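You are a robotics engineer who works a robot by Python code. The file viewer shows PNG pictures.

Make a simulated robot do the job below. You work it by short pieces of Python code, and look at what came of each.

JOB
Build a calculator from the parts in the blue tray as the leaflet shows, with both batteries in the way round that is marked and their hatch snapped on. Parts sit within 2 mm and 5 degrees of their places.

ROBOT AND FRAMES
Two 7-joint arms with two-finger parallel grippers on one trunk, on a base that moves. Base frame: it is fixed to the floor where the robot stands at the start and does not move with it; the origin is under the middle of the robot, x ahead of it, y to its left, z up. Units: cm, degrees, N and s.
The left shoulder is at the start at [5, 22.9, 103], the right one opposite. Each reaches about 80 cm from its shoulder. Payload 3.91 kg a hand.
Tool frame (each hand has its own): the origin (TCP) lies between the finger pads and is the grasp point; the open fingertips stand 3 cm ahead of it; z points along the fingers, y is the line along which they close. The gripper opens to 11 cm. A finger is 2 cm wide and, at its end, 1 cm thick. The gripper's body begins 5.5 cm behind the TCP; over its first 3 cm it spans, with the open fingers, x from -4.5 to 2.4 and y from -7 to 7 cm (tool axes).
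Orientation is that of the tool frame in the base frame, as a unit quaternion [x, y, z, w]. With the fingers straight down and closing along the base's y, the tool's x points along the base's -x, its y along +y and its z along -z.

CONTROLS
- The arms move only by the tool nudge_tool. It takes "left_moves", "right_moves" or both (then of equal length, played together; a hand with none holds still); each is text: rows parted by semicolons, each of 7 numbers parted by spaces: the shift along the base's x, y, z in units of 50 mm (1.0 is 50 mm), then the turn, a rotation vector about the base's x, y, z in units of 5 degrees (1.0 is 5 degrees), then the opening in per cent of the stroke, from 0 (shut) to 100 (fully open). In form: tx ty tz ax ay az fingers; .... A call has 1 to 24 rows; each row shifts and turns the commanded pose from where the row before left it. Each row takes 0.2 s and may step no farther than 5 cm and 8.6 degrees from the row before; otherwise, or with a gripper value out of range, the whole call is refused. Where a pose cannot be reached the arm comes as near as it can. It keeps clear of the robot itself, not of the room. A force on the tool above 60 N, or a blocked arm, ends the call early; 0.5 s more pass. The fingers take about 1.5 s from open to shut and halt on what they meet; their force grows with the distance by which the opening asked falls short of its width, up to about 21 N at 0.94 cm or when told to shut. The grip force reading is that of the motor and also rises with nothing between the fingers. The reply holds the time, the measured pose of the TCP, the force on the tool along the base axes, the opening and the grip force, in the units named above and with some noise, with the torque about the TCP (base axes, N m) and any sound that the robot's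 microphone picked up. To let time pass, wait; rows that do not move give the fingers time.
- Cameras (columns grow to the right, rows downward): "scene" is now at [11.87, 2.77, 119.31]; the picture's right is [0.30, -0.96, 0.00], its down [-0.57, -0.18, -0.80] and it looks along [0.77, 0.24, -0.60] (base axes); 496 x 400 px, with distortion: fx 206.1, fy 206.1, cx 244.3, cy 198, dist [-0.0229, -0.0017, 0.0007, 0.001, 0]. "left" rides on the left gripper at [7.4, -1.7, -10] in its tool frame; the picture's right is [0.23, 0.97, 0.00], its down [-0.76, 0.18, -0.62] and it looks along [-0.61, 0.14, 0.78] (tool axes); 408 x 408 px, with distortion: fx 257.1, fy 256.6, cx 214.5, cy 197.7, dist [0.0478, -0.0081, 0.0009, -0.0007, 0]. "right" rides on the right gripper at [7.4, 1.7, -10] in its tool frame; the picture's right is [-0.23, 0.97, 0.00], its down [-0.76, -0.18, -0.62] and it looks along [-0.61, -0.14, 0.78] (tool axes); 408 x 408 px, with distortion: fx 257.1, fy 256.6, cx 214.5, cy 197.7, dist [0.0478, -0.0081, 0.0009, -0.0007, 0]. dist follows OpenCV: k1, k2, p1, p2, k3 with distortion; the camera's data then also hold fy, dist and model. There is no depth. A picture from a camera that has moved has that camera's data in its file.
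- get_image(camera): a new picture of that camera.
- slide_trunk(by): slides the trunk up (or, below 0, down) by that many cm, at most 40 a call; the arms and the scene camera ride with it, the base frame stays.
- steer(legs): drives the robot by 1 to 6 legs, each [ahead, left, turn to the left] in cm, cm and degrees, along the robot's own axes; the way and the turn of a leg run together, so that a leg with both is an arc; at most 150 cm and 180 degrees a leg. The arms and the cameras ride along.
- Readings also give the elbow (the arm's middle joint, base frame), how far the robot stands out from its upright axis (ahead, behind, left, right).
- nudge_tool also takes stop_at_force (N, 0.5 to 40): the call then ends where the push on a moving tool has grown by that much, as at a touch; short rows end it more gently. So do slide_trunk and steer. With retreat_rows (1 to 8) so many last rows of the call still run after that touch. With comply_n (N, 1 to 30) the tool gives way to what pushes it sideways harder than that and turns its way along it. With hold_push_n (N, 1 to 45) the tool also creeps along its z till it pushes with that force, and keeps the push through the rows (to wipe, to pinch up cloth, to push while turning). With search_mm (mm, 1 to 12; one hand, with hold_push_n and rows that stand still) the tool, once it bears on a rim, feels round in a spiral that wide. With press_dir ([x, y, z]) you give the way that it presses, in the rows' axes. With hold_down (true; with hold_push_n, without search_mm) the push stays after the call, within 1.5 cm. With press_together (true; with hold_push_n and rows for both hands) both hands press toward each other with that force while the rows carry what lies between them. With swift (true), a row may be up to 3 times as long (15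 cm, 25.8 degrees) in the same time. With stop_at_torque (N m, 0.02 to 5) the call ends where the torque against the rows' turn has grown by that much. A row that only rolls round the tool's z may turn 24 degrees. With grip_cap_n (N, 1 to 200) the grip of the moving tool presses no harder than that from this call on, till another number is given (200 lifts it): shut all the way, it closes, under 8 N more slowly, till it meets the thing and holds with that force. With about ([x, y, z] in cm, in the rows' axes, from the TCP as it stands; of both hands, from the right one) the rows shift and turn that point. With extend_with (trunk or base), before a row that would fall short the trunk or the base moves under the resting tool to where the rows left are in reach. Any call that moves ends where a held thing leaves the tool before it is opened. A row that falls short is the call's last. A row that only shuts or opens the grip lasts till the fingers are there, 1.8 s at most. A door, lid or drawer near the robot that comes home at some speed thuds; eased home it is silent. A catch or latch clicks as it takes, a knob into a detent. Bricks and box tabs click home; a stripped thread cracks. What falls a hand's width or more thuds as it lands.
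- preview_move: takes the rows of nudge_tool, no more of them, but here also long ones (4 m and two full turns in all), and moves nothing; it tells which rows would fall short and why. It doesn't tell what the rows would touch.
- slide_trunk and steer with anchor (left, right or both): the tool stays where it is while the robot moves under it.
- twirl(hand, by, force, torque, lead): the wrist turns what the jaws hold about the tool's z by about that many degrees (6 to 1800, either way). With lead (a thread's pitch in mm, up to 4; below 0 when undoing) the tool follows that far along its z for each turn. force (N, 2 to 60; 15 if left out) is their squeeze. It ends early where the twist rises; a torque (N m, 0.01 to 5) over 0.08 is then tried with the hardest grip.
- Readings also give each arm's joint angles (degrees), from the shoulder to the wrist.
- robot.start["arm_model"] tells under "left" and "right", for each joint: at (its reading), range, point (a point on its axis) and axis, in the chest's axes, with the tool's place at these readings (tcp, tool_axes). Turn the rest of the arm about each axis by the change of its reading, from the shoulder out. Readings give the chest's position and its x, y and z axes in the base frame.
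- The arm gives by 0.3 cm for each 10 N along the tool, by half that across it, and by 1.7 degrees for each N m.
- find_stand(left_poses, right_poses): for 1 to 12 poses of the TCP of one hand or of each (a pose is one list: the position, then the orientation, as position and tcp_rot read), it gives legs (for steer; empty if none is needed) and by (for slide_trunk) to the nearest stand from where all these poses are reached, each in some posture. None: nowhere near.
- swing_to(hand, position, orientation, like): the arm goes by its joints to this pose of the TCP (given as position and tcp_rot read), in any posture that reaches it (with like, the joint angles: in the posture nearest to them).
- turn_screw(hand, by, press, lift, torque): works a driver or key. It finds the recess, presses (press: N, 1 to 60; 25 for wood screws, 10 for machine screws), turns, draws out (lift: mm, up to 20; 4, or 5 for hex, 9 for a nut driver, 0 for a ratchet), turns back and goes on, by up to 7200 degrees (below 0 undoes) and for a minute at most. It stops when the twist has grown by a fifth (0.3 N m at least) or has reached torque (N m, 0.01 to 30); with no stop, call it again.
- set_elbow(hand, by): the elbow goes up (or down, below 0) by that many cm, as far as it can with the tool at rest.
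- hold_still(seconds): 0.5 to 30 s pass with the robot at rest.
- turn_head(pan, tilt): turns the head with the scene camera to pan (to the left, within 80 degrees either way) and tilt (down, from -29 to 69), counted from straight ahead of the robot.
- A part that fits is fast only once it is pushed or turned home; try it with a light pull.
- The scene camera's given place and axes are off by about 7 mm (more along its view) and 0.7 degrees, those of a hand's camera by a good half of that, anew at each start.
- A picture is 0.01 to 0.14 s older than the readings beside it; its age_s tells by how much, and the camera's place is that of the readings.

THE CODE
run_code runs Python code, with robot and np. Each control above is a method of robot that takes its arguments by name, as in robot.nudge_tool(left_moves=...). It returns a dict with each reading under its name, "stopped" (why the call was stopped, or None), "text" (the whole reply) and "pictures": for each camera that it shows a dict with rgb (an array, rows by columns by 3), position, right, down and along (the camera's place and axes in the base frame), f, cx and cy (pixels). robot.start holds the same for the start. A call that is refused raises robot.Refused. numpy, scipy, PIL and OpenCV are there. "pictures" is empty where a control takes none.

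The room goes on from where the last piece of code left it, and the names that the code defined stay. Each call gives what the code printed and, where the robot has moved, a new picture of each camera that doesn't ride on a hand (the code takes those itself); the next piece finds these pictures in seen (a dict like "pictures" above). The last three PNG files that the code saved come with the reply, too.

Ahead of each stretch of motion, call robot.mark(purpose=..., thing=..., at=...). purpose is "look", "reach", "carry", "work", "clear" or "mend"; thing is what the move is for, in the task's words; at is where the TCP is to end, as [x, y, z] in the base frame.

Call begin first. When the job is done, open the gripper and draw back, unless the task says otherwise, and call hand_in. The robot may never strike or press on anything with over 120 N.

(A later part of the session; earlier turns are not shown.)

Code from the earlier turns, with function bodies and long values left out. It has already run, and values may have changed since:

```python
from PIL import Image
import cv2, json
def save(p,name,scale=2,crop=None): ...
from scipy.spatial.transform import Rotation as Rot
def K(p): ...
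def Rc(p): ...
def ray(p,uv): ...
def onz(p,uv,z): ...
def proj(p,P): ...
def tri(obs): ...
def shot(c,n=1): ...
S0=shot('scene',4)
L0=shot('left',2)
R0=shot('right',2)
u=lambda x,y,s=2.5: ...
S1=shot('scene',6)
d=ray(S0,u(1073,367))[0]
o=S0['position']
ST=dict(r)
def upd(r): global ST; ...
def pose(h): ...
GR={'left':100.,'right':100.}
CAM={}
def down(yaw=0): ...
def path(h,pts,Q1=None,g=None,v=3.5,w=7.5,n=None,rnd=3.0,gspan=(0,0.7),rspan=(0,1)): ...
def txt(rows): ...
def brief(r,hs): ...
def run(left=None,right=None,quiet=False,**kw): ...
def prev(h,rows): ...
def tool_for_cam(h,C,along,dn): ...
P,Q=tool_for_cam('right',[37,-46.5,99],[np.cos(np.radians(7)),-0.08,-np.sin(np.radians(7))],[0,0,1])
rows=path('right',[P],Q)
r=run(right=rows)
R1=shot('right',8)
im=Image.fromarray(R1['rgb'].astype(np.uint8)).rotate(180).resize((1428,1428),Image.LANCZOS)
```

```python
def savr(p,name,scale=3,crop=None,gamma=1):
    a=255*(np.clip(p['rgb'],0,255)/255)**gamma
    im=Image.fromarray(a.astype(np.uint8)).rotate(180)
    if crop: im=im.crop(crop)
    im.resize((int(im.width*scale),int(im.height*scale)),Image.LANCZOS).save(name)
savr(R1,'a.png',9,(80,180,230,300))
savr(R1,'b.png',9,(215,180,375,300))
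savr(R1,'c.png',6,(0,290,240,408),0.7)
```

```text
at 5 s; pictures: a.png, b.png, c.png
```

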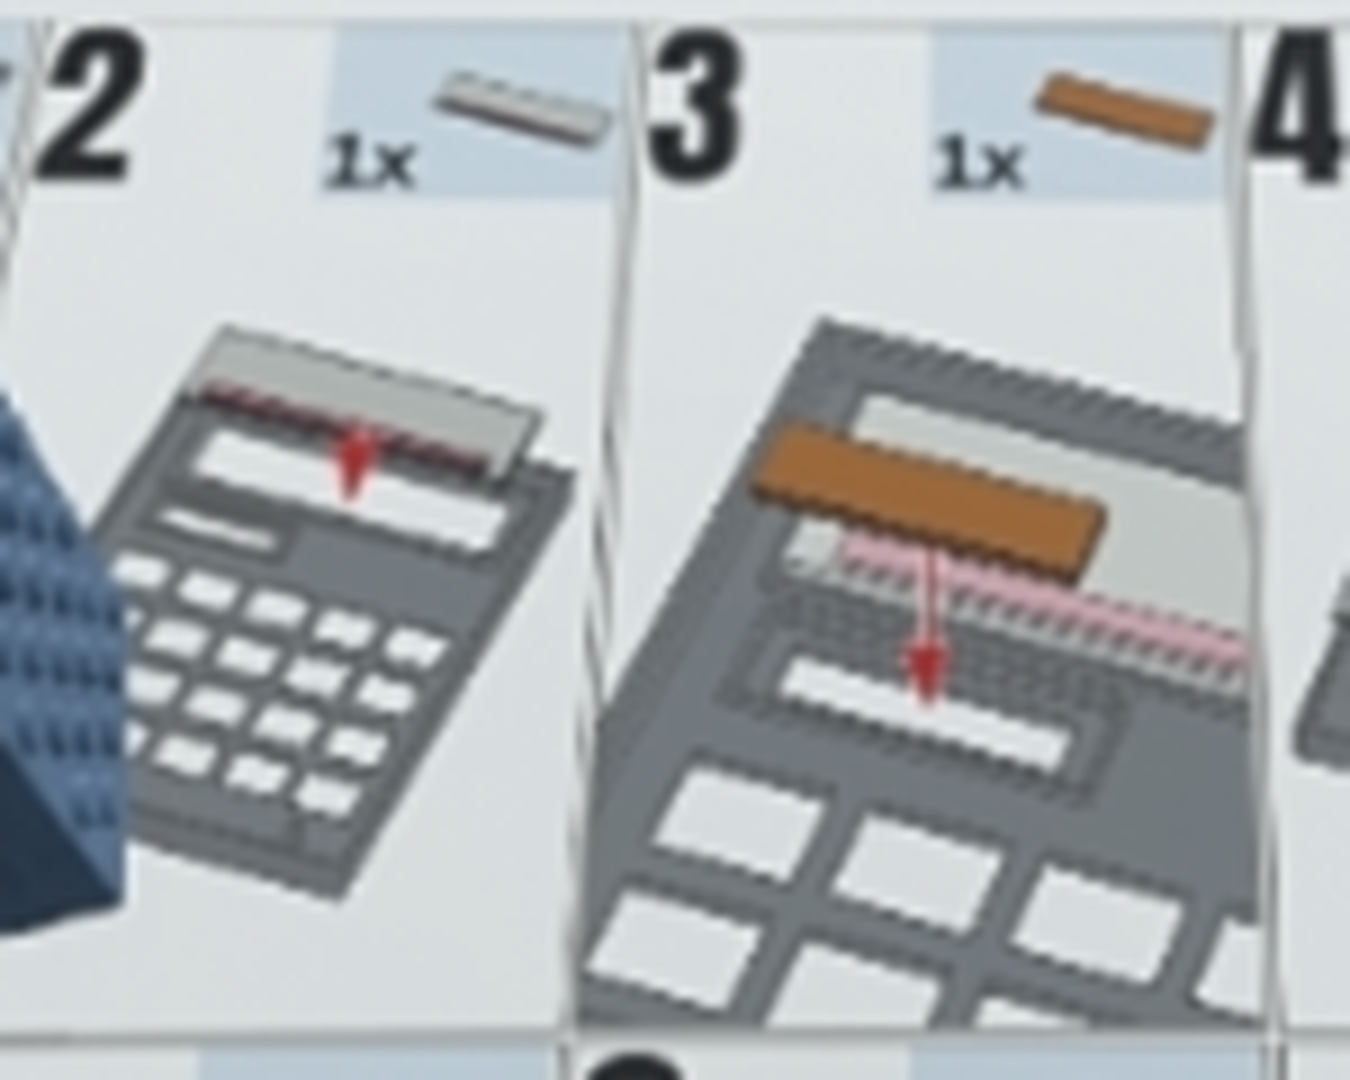

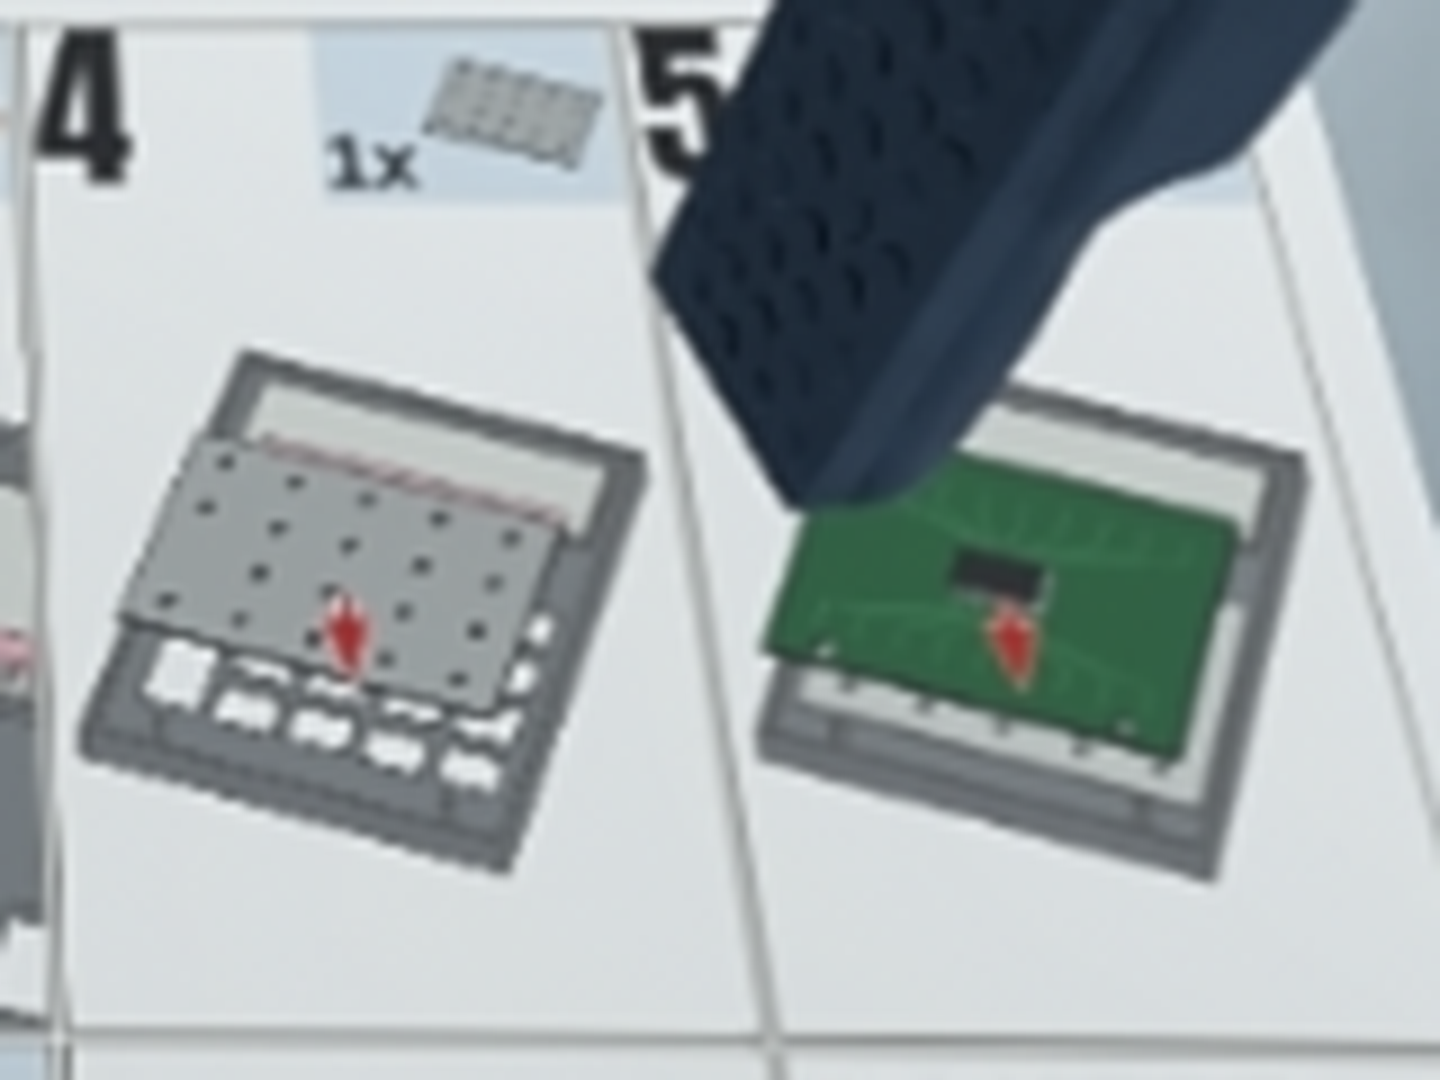

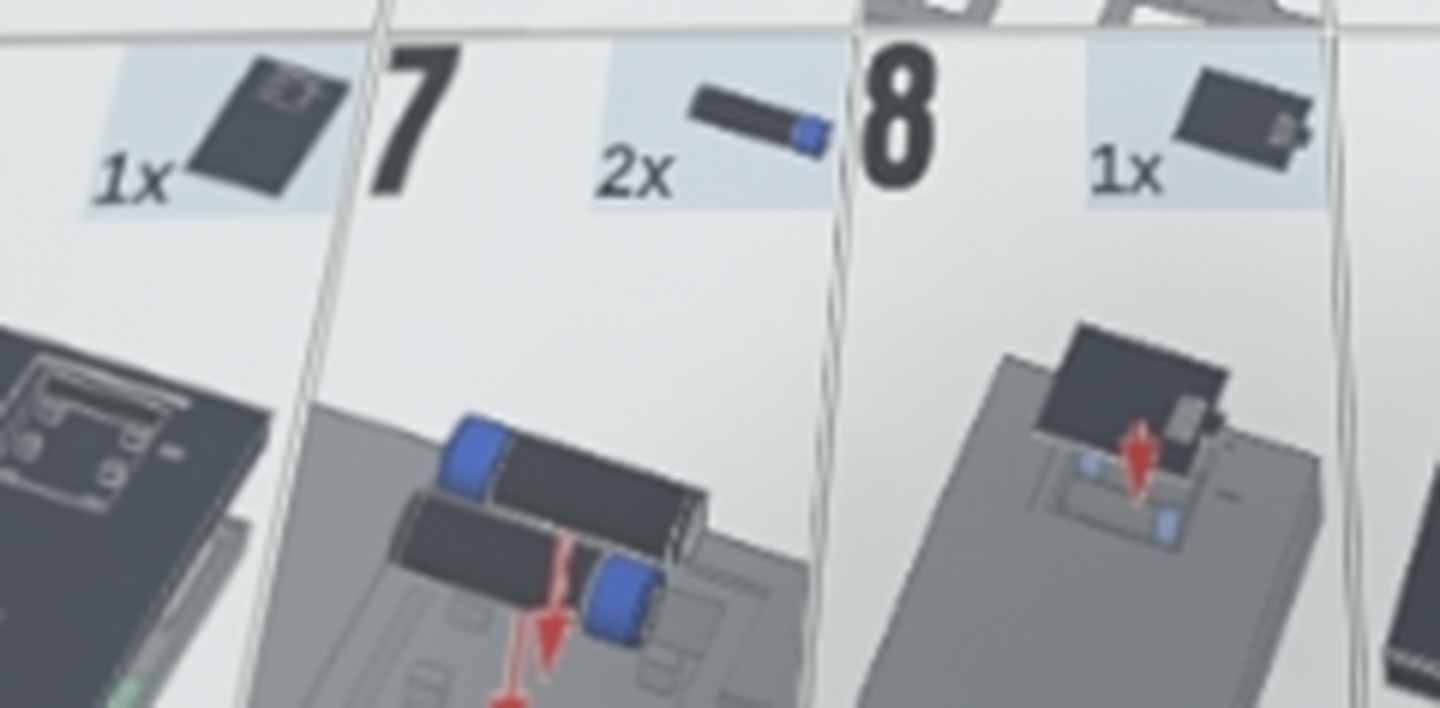

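```python
print('wall',onz(S0,[u(150,835),u(432,556),u(300,690)],0),onz(L0,[u(1019,230),u(840,460)],0))
for z in (0,20,40,60): print('box',z,onz(S0,[u(308,965),u(0,735),u(270,999)],z))
print('L box',onz(L0,[u(930,0),u(1019,40)],0))
c6=lambda x,y:((x+.5)/6-.5+150,(y+.5)/6-.5+140)
for n,pts,z in [('front',[(387,412),(502,272),(678,312),(586,462)],73.8),('back',[(688,500),(766,322),(965,368),(918,562)],73.3),('board',[(145,338),(228,268),(381,299),(300,383)],73.5),('mat',[(289,213),(347,165),(476,190),(423,245)],73.5),('disp',[(697,260),(703,238),(855,246),(854,270)],73.3),('solar',[(645,213)],73.2),('hatch',[(872,315),(885,277),(975,292),(968,332)],73.3),('bat',[(783,295),(418,157)],73.2)]:
    X=onz(S0,[c6(*q) for q in pts],z);print(n,X[:,:2].round(1).tolist(),np.linalg.norm(X-np.roll(X,1,0),axis=1))
```

```text
wall [[ 22.431 107.494   0.   ]
 [114.402  97.709   0.   ]
 [ 60.139 102.469   0.   ]] [[ 43.705 110.932   0.   ]
 [ 91.301 106.911  -0.   ]]
box 0 [[ 16.134  60.443   0.   ]
 [ 26.027 165.077   0.   ]
 [ 10.274  63.422   0.   ]]
box 20 [[ 15.419  50.775  20.   ]
 [ 23.654 137.87   20.   ]
 [ 10.542  53.255  20.   ]]
box 40 [[ 14.704  41.108  40.   ]
 [ 21.281 110.662  40.   ]
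 [ 10.809  43.088  40.   ]]
box 60 [[13.99  31.44  60.   ]
 [18.908 83.454 60.   ]
 [11.077 32.921 60.   ]]
L box [[20.951 79.379  0.   ]
 [22.243 93.706  0.   ]]
front [[61.3, 29.1], [77.2, 27.7], [76.1, 15.3], [60.6, 16.9]] [12.221 15.94  12.426 15.599]
back [[59.9, 10.9], [77.4, 9.8], [76.2, -2.7], [58.9, -1.2]] [12.184 17.605 12.534 17.409]
board [[63.9, 46.8], [72.6, 45.9], [72.3, 34.4], [62.6, 35.3]] [11.55   8.8   11.547  9.677]
mat [[80.5, 45.4], [88.4, 44.5], [87.7, 33.5], [79.3, 34.3]] [11.132  7.987 11.008  8.442]
disp [[83.4, 15.6], [86.3, 15.9], [88.4, 5.4], [85.3, 5.1]] [10.684  2.968 10.64   3.156]
solar [[88.6, 20.7]] [0.]
hatch [[80.3, 3.4], [85.0, 3.0], [85.0, -2.9], [80.2, -2.7]] [6.047 4.81  5.915 4.834]
bat [[81.0, 9.3], [91.8, 40.0]] [32.546 32.546]
at 5 s; pictures: none, as the robot has not moved
```

```python
rows=path('right',[[26,-21,100]],down(0));prev('right',rows)
robot.mark(purpose="clear",thing="leaflet",at=[26,-21,100])
r=run(right=rows)
robot.mark(purpose="look",thing="blue tray",at=[36.5,29.5,99.8])
r=upd(robot.turn_head(pan=20,tilt=56));print(r['stands out'])
S2=shot('scene',3);save(S2,'a.png',2.5)
R2=shot('right',2);savr(R2,'b.png',2)
for h,p in (('right',R2),('left',shot('left'))):
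    P,Q=pose(h); print(Q.inv().apply(p['position']-P))
```

```text
every row is in reach
right P [ 26.02 -21.08 100.11] ypr [ 0.2 -0.2 -0.2] F [0.2, 0.6, 0.3] T [0.0, -0.01, 0.0] w 11.02 gf 0.1 q [116.9, 61.5, -78.3, 136.1, -54.9, 104.0, -99.9] elb [19.55, -49.34, 110.84]
t 8.1 stopped: None {"right joints allow a turn about the tool's z of": [290.0, -80.0]}
[41.4, 29.5, 55.0, 55.3]
[  7.452   1.8   -10.133]
[  7.163  -1.536 -10.124]
at 10 s; pictures: scene, a.png, b.png
```

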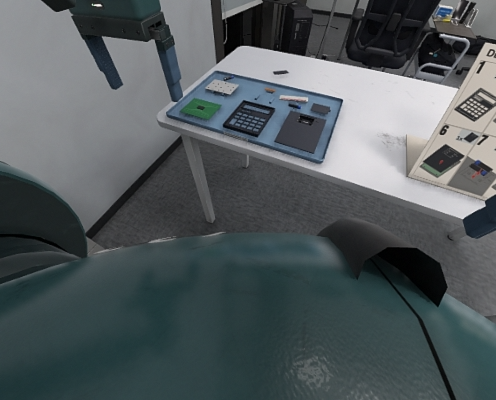

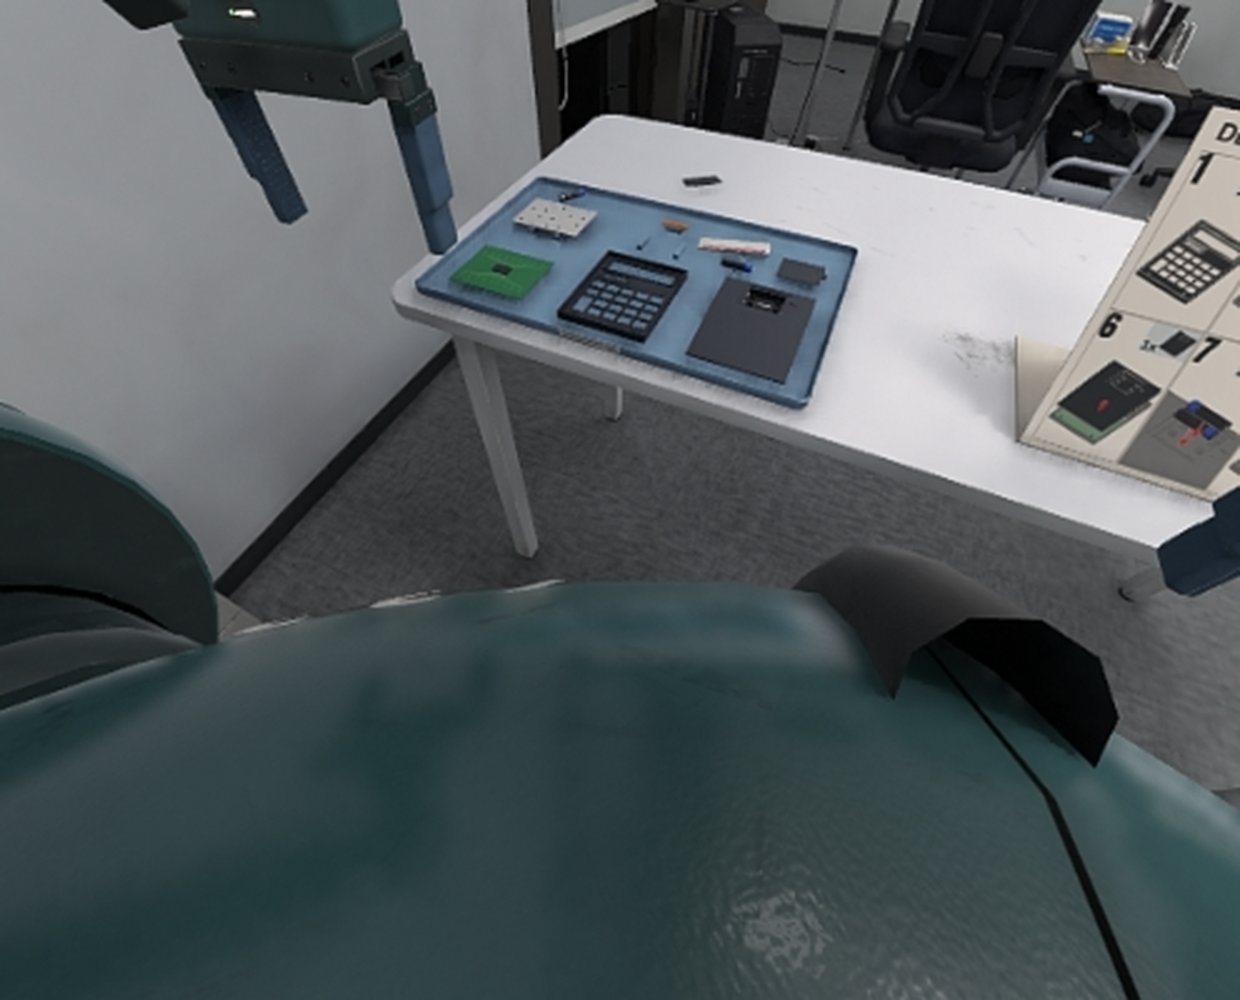

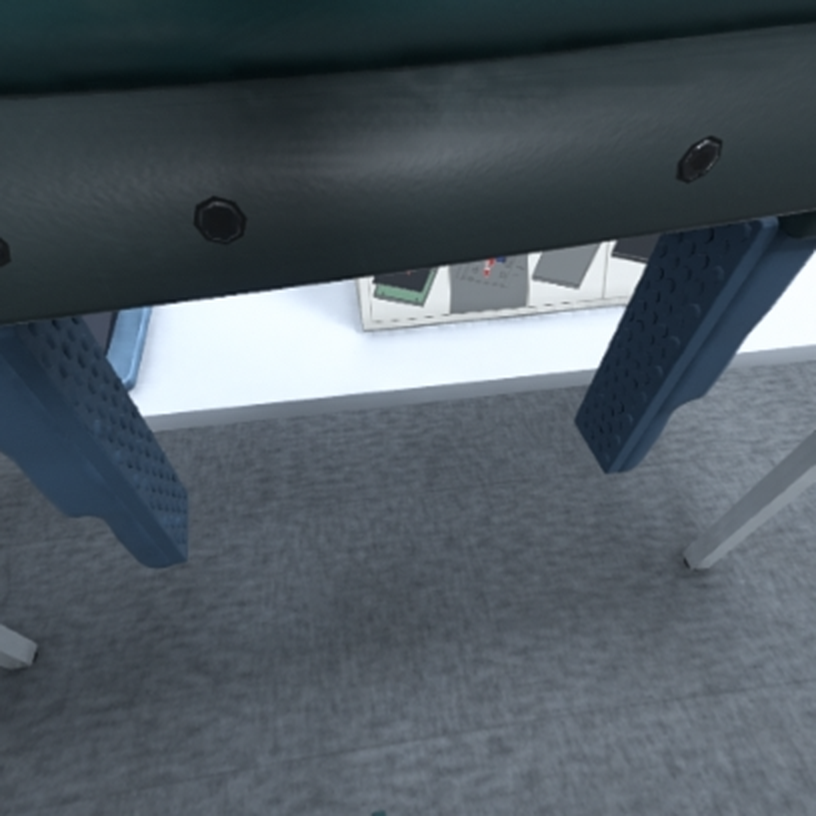

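```python
robot.mark(purpose="reach",thing="parts in the blue tray",at=[68,37.5,99.8])
r=upd(robot.steer(legs=[[31.5,8,0]]));print(r['text'])
S3=shot('scene',6);save(S3,'a.png',2.5)
L3=shot('left',8);savr(L3,'b.png',3.5)
P,Q=pose('left'); print(Q.inv().apply(L3['position']-P))
```

```text
clock: 12.2
left_position: [67.94, 37.58, 99.79]
left_tcp_rot: [-0.003, 1.0, 0.0, -0.001]
left_force: [0.0, 1.0, -0.6]
left_torque: [0.02, 0.01, -0.04]
left_grip_width: 11.01
left_gripper_force: 0.1
left_joint angles: [-18.4, 125.5, 33.3, 115.5, 124.7, -84.7, 39.9]
left_elbow: [43.67, 55.48, 120.13]
right_position: [57.37, -13.01, 100.2]
right_tcp_rot: [-0.003, 1.0, -0.001, 0.0]
right_force: [0.2, -0.1, 0.5]
right_torque: [-0.02, 0.03, 0.04]
right_grip_width: 11.02
right_gripper_force: 0.0
right_joint angles: [116.9, 61.6, -78.3, 136.1, -54.9, 104.0, -100.0]
right_elbow: [50.82, -40.95, 110.92]
trunk travel left (down, up): [-25.0, 25.3]
robot x, y, heading: [31.52, 7.98, 0.3]
stands out: [41.4, 29.5, 55.0, 55.3]
chest position: [31.29, 7.99, 103.0]
chest axes: [[1.0, 0.003, -0.0001], [-0.003, 1.0, 0.0], [0.0001, 0.0, 1.0]]
head pan, tilt: [20.0, 55.9]
[  7.42   -1.646 -10.075]
at 12 s; pictures: scene, a.png, b.png
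```

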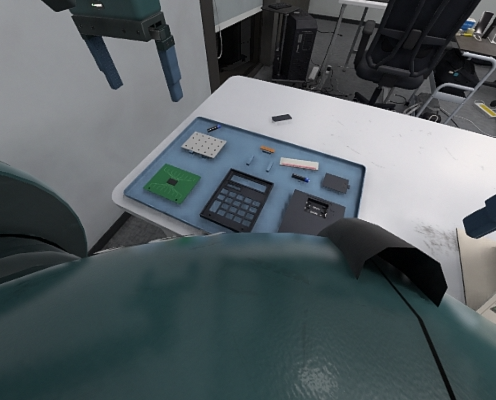

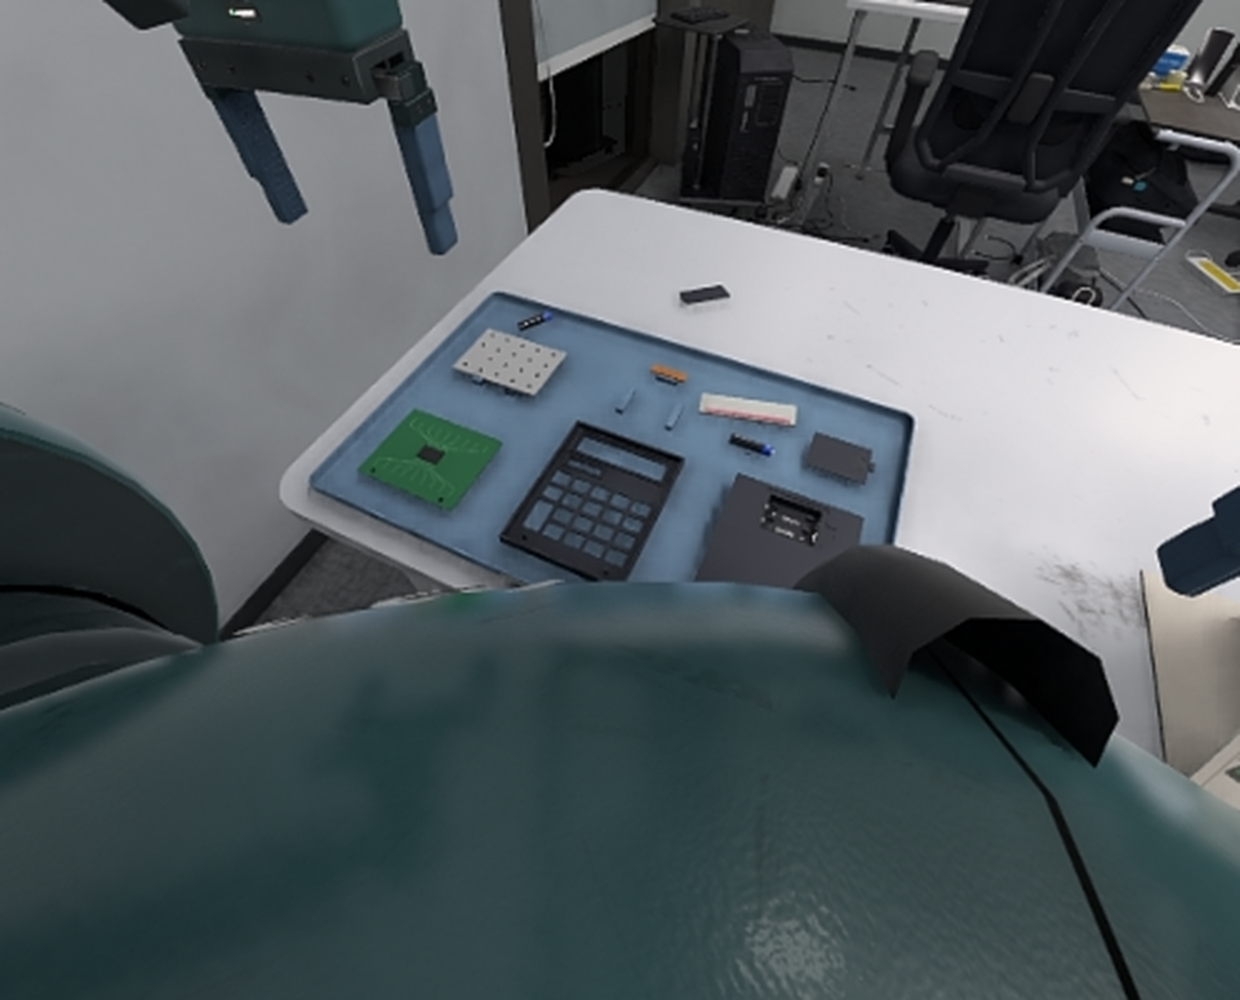

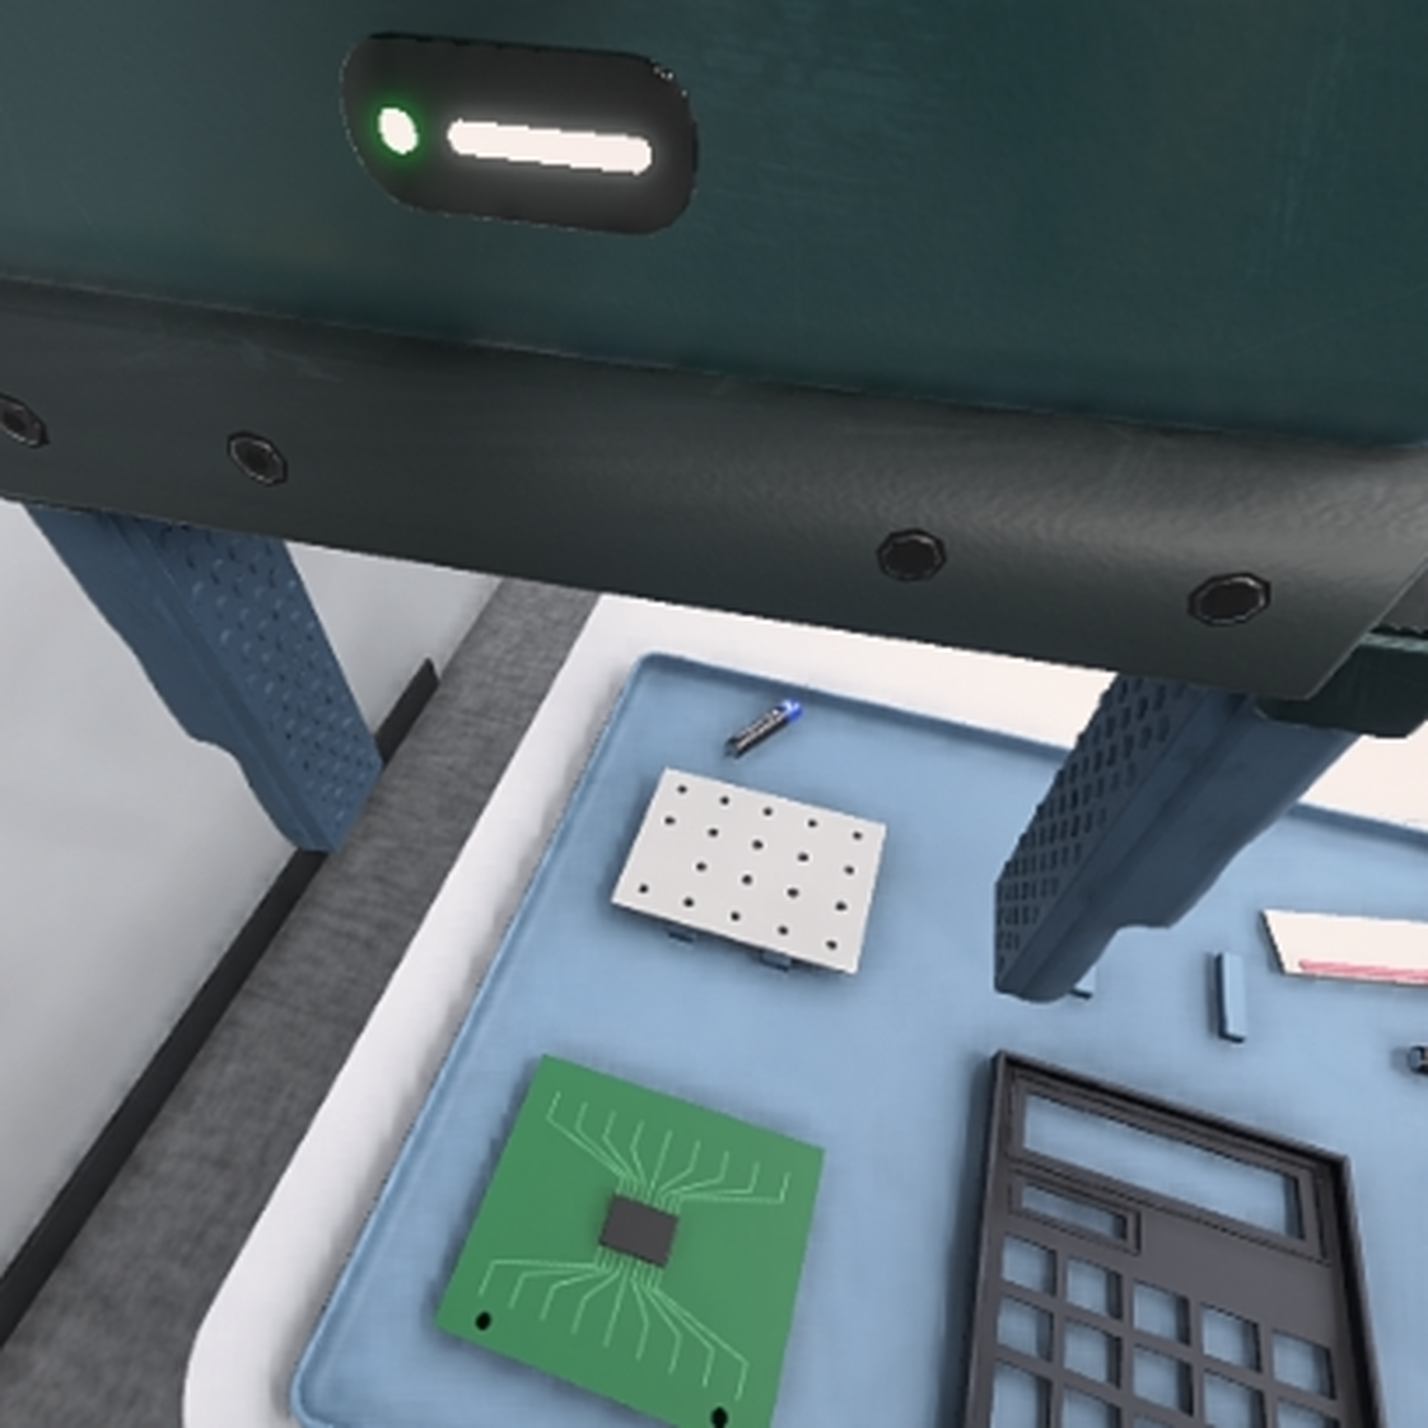

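```python
VIEWS={}
def snap(name,n=10,c='left'):
    p=shot(c,n); p['tcp']=pose('left'); p['q']=list(ST['left_joint angles']); p['w']=ST['left_grip_width']; p['chest']=(ST['chest position'],ST['chest axes']); p['cmd']=(CMD[0].copy(),CMD[1]); VIEWS[name]=p
    if c=='left':
        P,Q=p['tcp']; print(name,'cam in tool',Q.inv().apply(p['position']-P),'read-cmd',P-CMD[0],'camtcp-cmd',camtcp(p)[0]-CMD[0],'rot',(camtcp(p)[1]*CMD[1].inv()).as_rotvec(degrees=True))
    return p
C0=np.array([7.4,-1.7,-10.05])
def camtcp(p):
    Q=Rot.from_matrix(Rc(p).T@CAM['left'][1]); return p['position']-Q.apply(C0),Q
CMD=[pose('left')[0].copy(),pose('left')[1]]
_run=run
def run(left=None,right=None,**kw):
    r=_run(left,right,**kw)
    if left:
        if r['stopped'] or 'hold_push_n' in kw: CMD[0],CMD[1]=pose('left')
        else:
            for x in left:
                CMD[0]=CMD[0]+np.array(x[:3])*5; CMD[1]=Rot.from_rotvec(np.array(x[3:6])*5,degrees=True)*CMD[1]
    return r
L3=snap('L3'); VIEWS['S3']=S3
rows=path('left',[[69,20.5,83]],down(85));prev('left',rows)
robot.mark(purpose="reach",thing="display",at=[86,10.5,76])
r=run(left=rows)
L4=snap('L4');savr(L4,'a.png',3.5,gamma=.8)
print(r['chest position'])
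```

```text
L3 cam in tool [  7.42   -1.646 -10.075] read-cmd [0. 0. 0.] camtcp-cmd [0.013 0.078 0.054] rot [ 0.095 -0.202  0.053]
every row is in reach
left P [68.89 20.54 82.97] ypr [85.1 -0.2  0.2] F [0.3, 0.2, 1.1] T [-0.01, 0.02, -0.01] w 11.01 gf 0.1 q [-62.4, 146.7, 56.7, 119.4, 103.1, -64.7, 161.3] elb [60.42, 46.49, 114.27]
t 15.8 stopped: None {"left joints allow a turn about the tool's z of": [330.0, -10.0]}
L4 cam in tool [ 7.279 -1.606 -9.984] read-cmd [-0.11  0.04 -0.03] camtcp-cmd [-0.216  0.16  -0.099] rot [0.142 0.136 0.253]
[31.44, 7.92, 102.98]
at 16 s; pictures: scene, a.png
```

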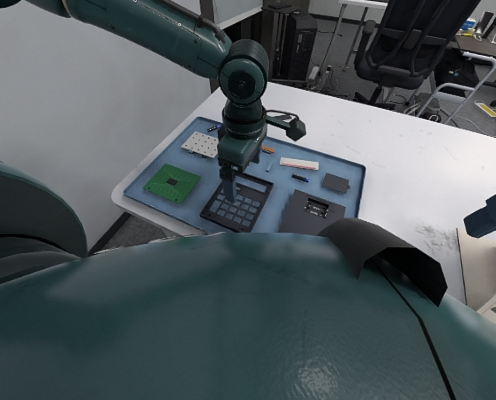

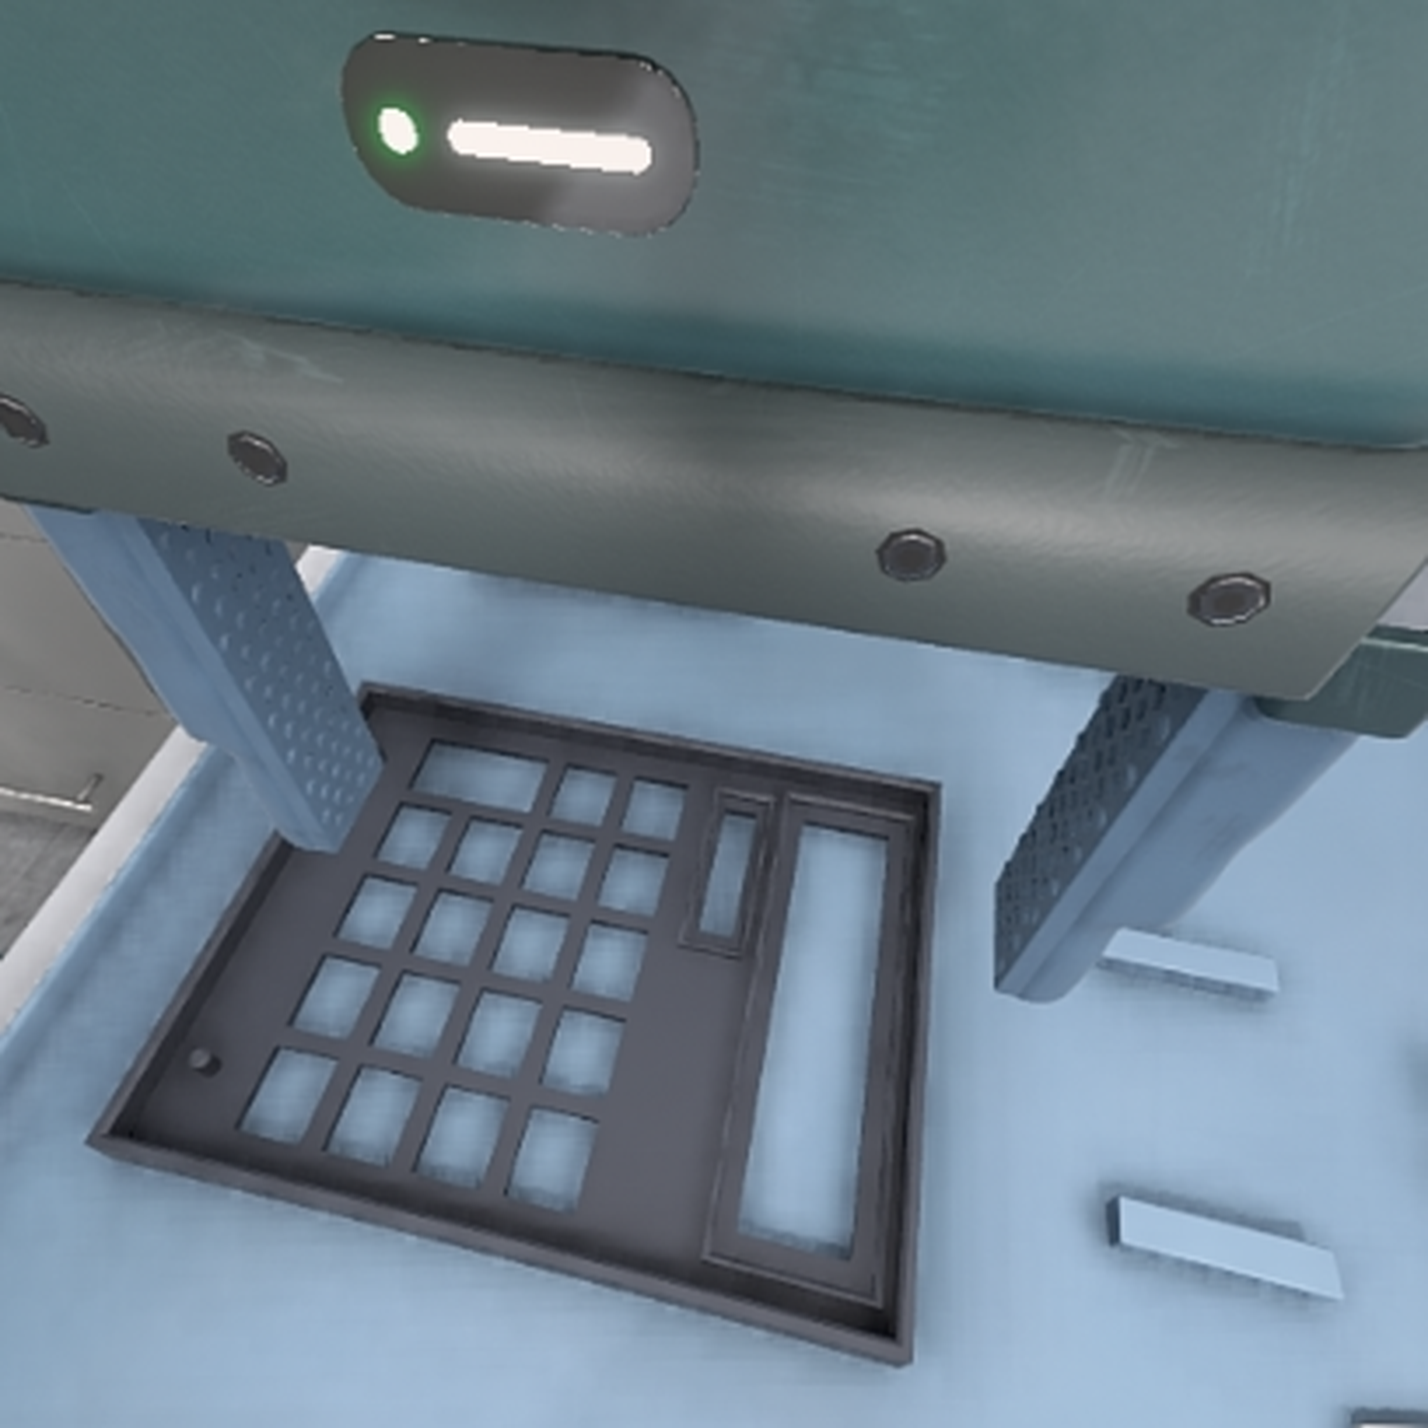

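```python
from PIL import ImageDraw
def ur(x,y,s=3.5,crop=(0,0)): return (407-((x+.5)/s-.5+crop[0]),407-((y+.5)/s-.5+crop[1]))
for n,a,b in [('win far-left',(1028,1093),(887,838)),('win far-right',(1290,1175),(852,1258)),('outer far-left',(997,1050),(941,783)),('outer far-right',(1350,1156),(912,1362)),('key fl',(1006,1236),(686,788)),('key fr',(1286,1333),(598,1120)),('rib nr',(1246,1036),(1118,1243)),('rib fr',(1240,954),(1343,1299))]:
    print(n,tri([(L3,ur(*a)),(L4,ur(*b))]))
def frame(c,yaw):
    a=np.radians(yaw); return np.array([np.cos(a),np.sin(a),0]),np.array([-np.sin(a),np.cos(a),0])
def ortho(p,c,yaw,ru,rv,s=60,name=None,gamma=1,grid=1,stretch=None,tick=True):
    # u (ahead) runs to the right, v (left) runs up
    eu,ev=frame(c,yaw)
    U=np.arange(ru[0],ru[1],1/s);V=np.arange(rv[1],rv[0],-1/s)
    UU,VV=np.meshgrid(U,V);X=np.array(c)+UU[...,None]*eu+VV[...,None]*ev
    uv=proj(p,X.reshape(-1,3)).reshape(*UU.shape,2).astype(np.float32)
    a=cv2.remap(p['rgb'].astype(np.float32),uv[...,0],uv[...,1],cv2.INTER_CUBIC)
    if name:
        b=a if stretch is None else (a-stretch[0])/(stretch[1]-stretch[0])*255
        im=Image.fromarray((255*(np.clip(b,0,255)/255)**gamma).astype(np.uint8));d=ImageDraw.Draw(im)
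        for x in np.arange(np.ceil(ru[0]),ru[1],grid):
            d.text(((x-ru[0])*s+2,2),'%g'%x,fill=(255,255,0))
            for y in np.arange(np.ceil(rv[0]),rv[1],grid):
                px,py=(x-ru[0])*s,(rv[1]-y)*s
                if tick: d.line([px-3,py,px+3,py],fill=(255,0,0));d.line([px,py-3,px,py+3],fill=(255,0,0))
                d.text((2,py),'%g'%y,fill=(255,255,0))
        im.save(name)
    return a
ortho(L4,[69,22,73.0],-5,(-10,10),(-8,8),65,'a.png',stretch=(20,200));
ortho(L3,[69,22,73.0],-5,(-10,10),(-8,8),65,'b.png',stretch=(20,200));
savr(L4,'c.png',8,(180,215,280,400),0.7)
```

```text
win far-left (array([73.681, 25.442, 74.498]), [3.9214787305816063, 5.765213040320733])
win far-right (array([73.048, 16.545, 74.444]), [4.999092187564707, 8.270629784940041])
outer far-left (array([74.816, 26.771, 75.143]), [3.41432289312542, 5.287611207308638])
outer far-right (array([73.827, 15.072, 75.511]), [4.855303965637189, 9.054062239947909])
key fl (array([68.679, 26.182, 74.525]), [4.506365815896438, 5.129530817709831])
key fr (array([68.054, 17.924, 75.215]), [4.428047686729774, 5.552481232493997])
rib nr (array([77.756, 17.442, 74.602]), [4.525094703271026, 10.150800311143323])
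rib fr (array([81.407, 17.17 , 74.473]), [3.834392431439547, 11.304582637717886])
at 16 s; pictures: a.png, b.png, c.png
```

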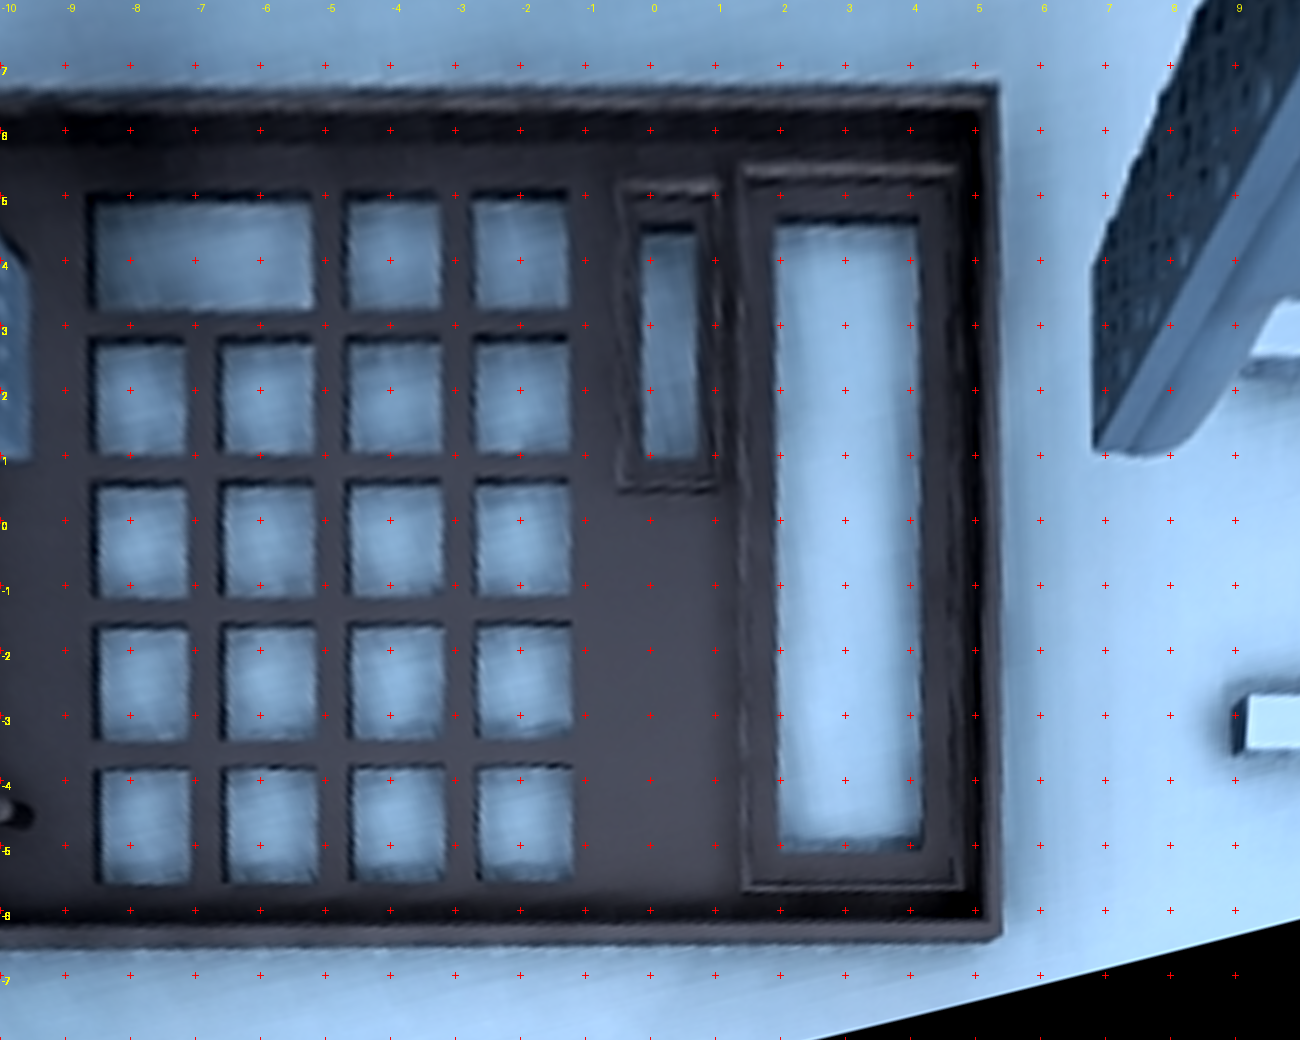

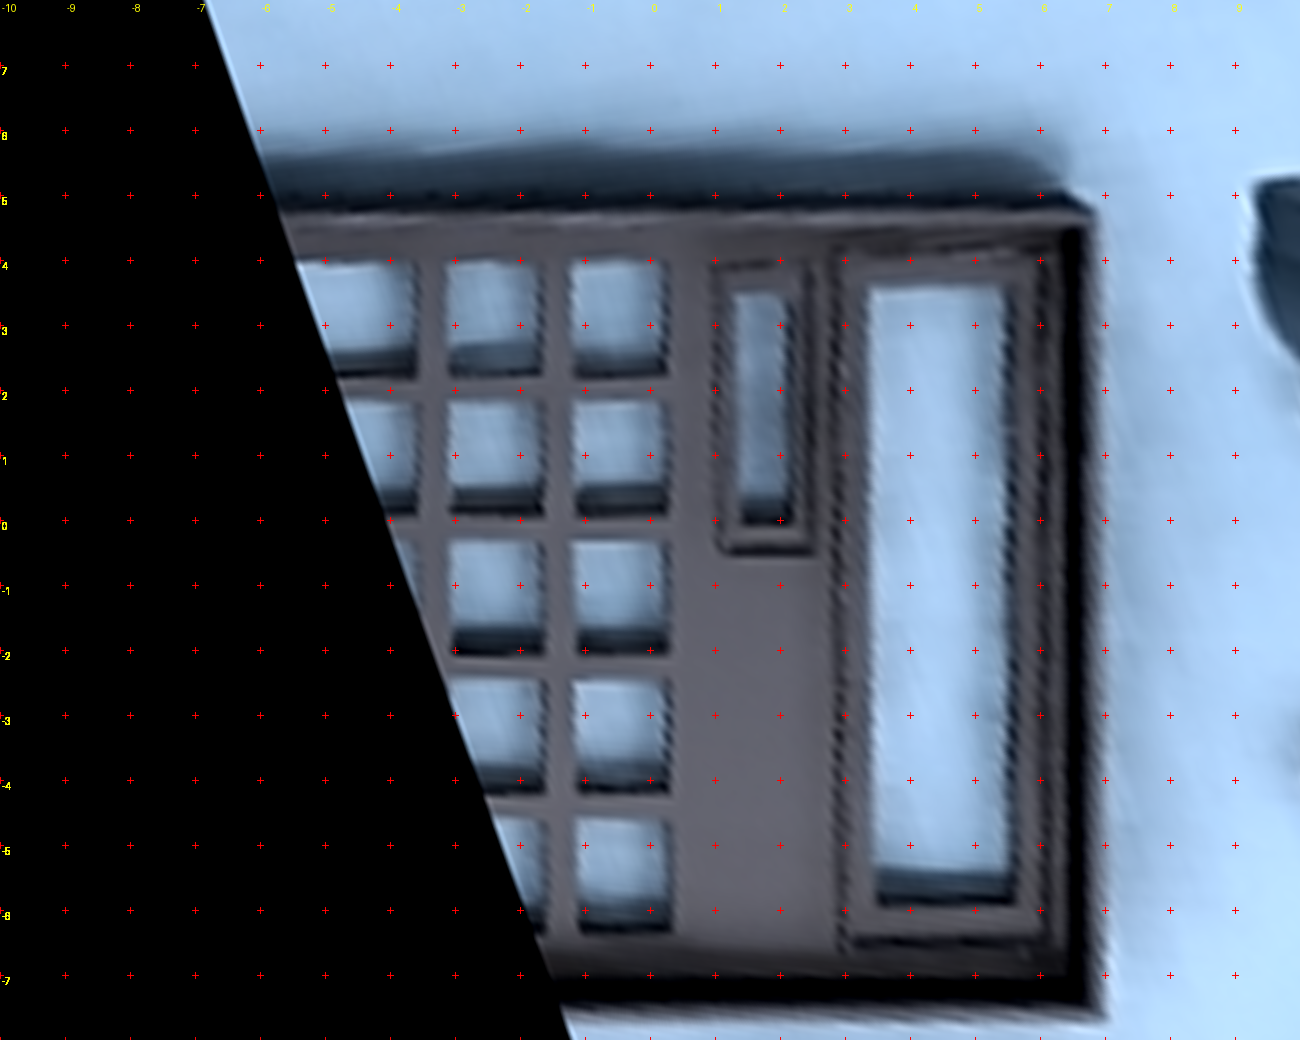

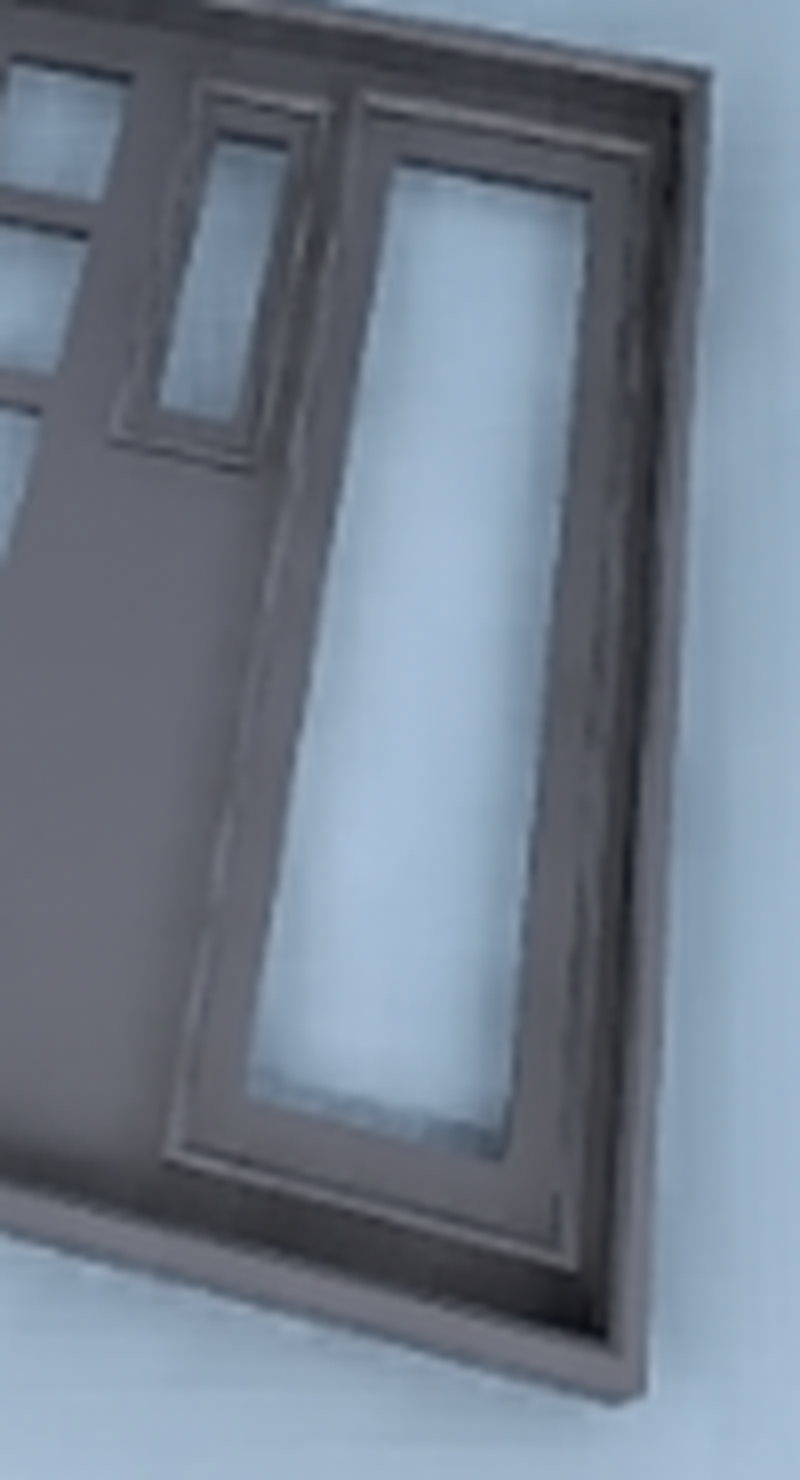

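```python
def zoom(p,box,s=14,gamma=0.8,rot=True,step=5,pts=None,stretch=None):
    a=p['rgb'] if not rot else p['rgb'][::-1,::-1]
    if stretch: a=(a-stretch[0])/(stretch[1]-stretch[0])*255
    a=255*(np.clip(a,0,255)/255)**gamma
    im=Image.fromarray(a.astype(np.uint8)).crop(box);im=im.resize((im.width*s,im.height*s),Image.BICUBIC);d=ImageDraw.Draw(im)
    for x in range(box[0],box[2]):
        if x%step==0: X=(x-box[0]+.5)*s;d.line([X,0,X,6],fill=(255,255,0));d.text((X-8,7),str(x),fill=(255,255,0))
    for y in range(box[1],box[3]):
        if y%step==0: Y=(y-box[1]+.5)*s;d.line([0,Y,6,Y],fill=(255,255,0));d.text((8,Y-5),str(y),fill=(255,255,0))
    if pts is not None:
        for q in pts:
            if rot: q=407-np.array(q)
            X=(q[0]-box[0]+.5)*s;Y=(q[1]-box[1]+.5)*s;d.ellipse([X-1.5,Y-1.5,X+1.5,Y+1.5],fill=(255,0,0))
    return im
def cat(ims,name,cols=None):
    cols=cols or len(ims);w=max(i.width for i in ims);h=max(i.height for i in ims)
    o=Image.new('RGB',(w*cols,h*((len(ims)+cols-1)//cols)))
    for k,i in enumerate(ims): o.paste(i,((k%cols)*w,(k//cols)*h))
    o.save(name)
cat([zoom(L4,(70,200,120,250)),zoom(L4,(270,242,320,292)),zoom(L3,(70,200,120,250)),zoom(L3,(270,242,320,292))],'a.png',2)
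R3=shot('right',8);savr(R3,'b.png',3.5,gamma=.7)
Pc={k:L4[k] for k in('f','fy','cx','cy','dist')};Pc.update(position=C0,right=CAM['left'][1][0],down=CAM['left'][1][1],along=CAM['left'][1][2])
print(407-proj(Pc,[[1,5.5,3],[-1,5.5,3],[1,-5.5,3],[-1,-5.5,3]]))
```

```text
[[ 97.019 242.912]
 [111.43  216.267]
 [291.    283.991]
 [290.608 251.011]]
at 16 s; pictures: a.png, b.png
```

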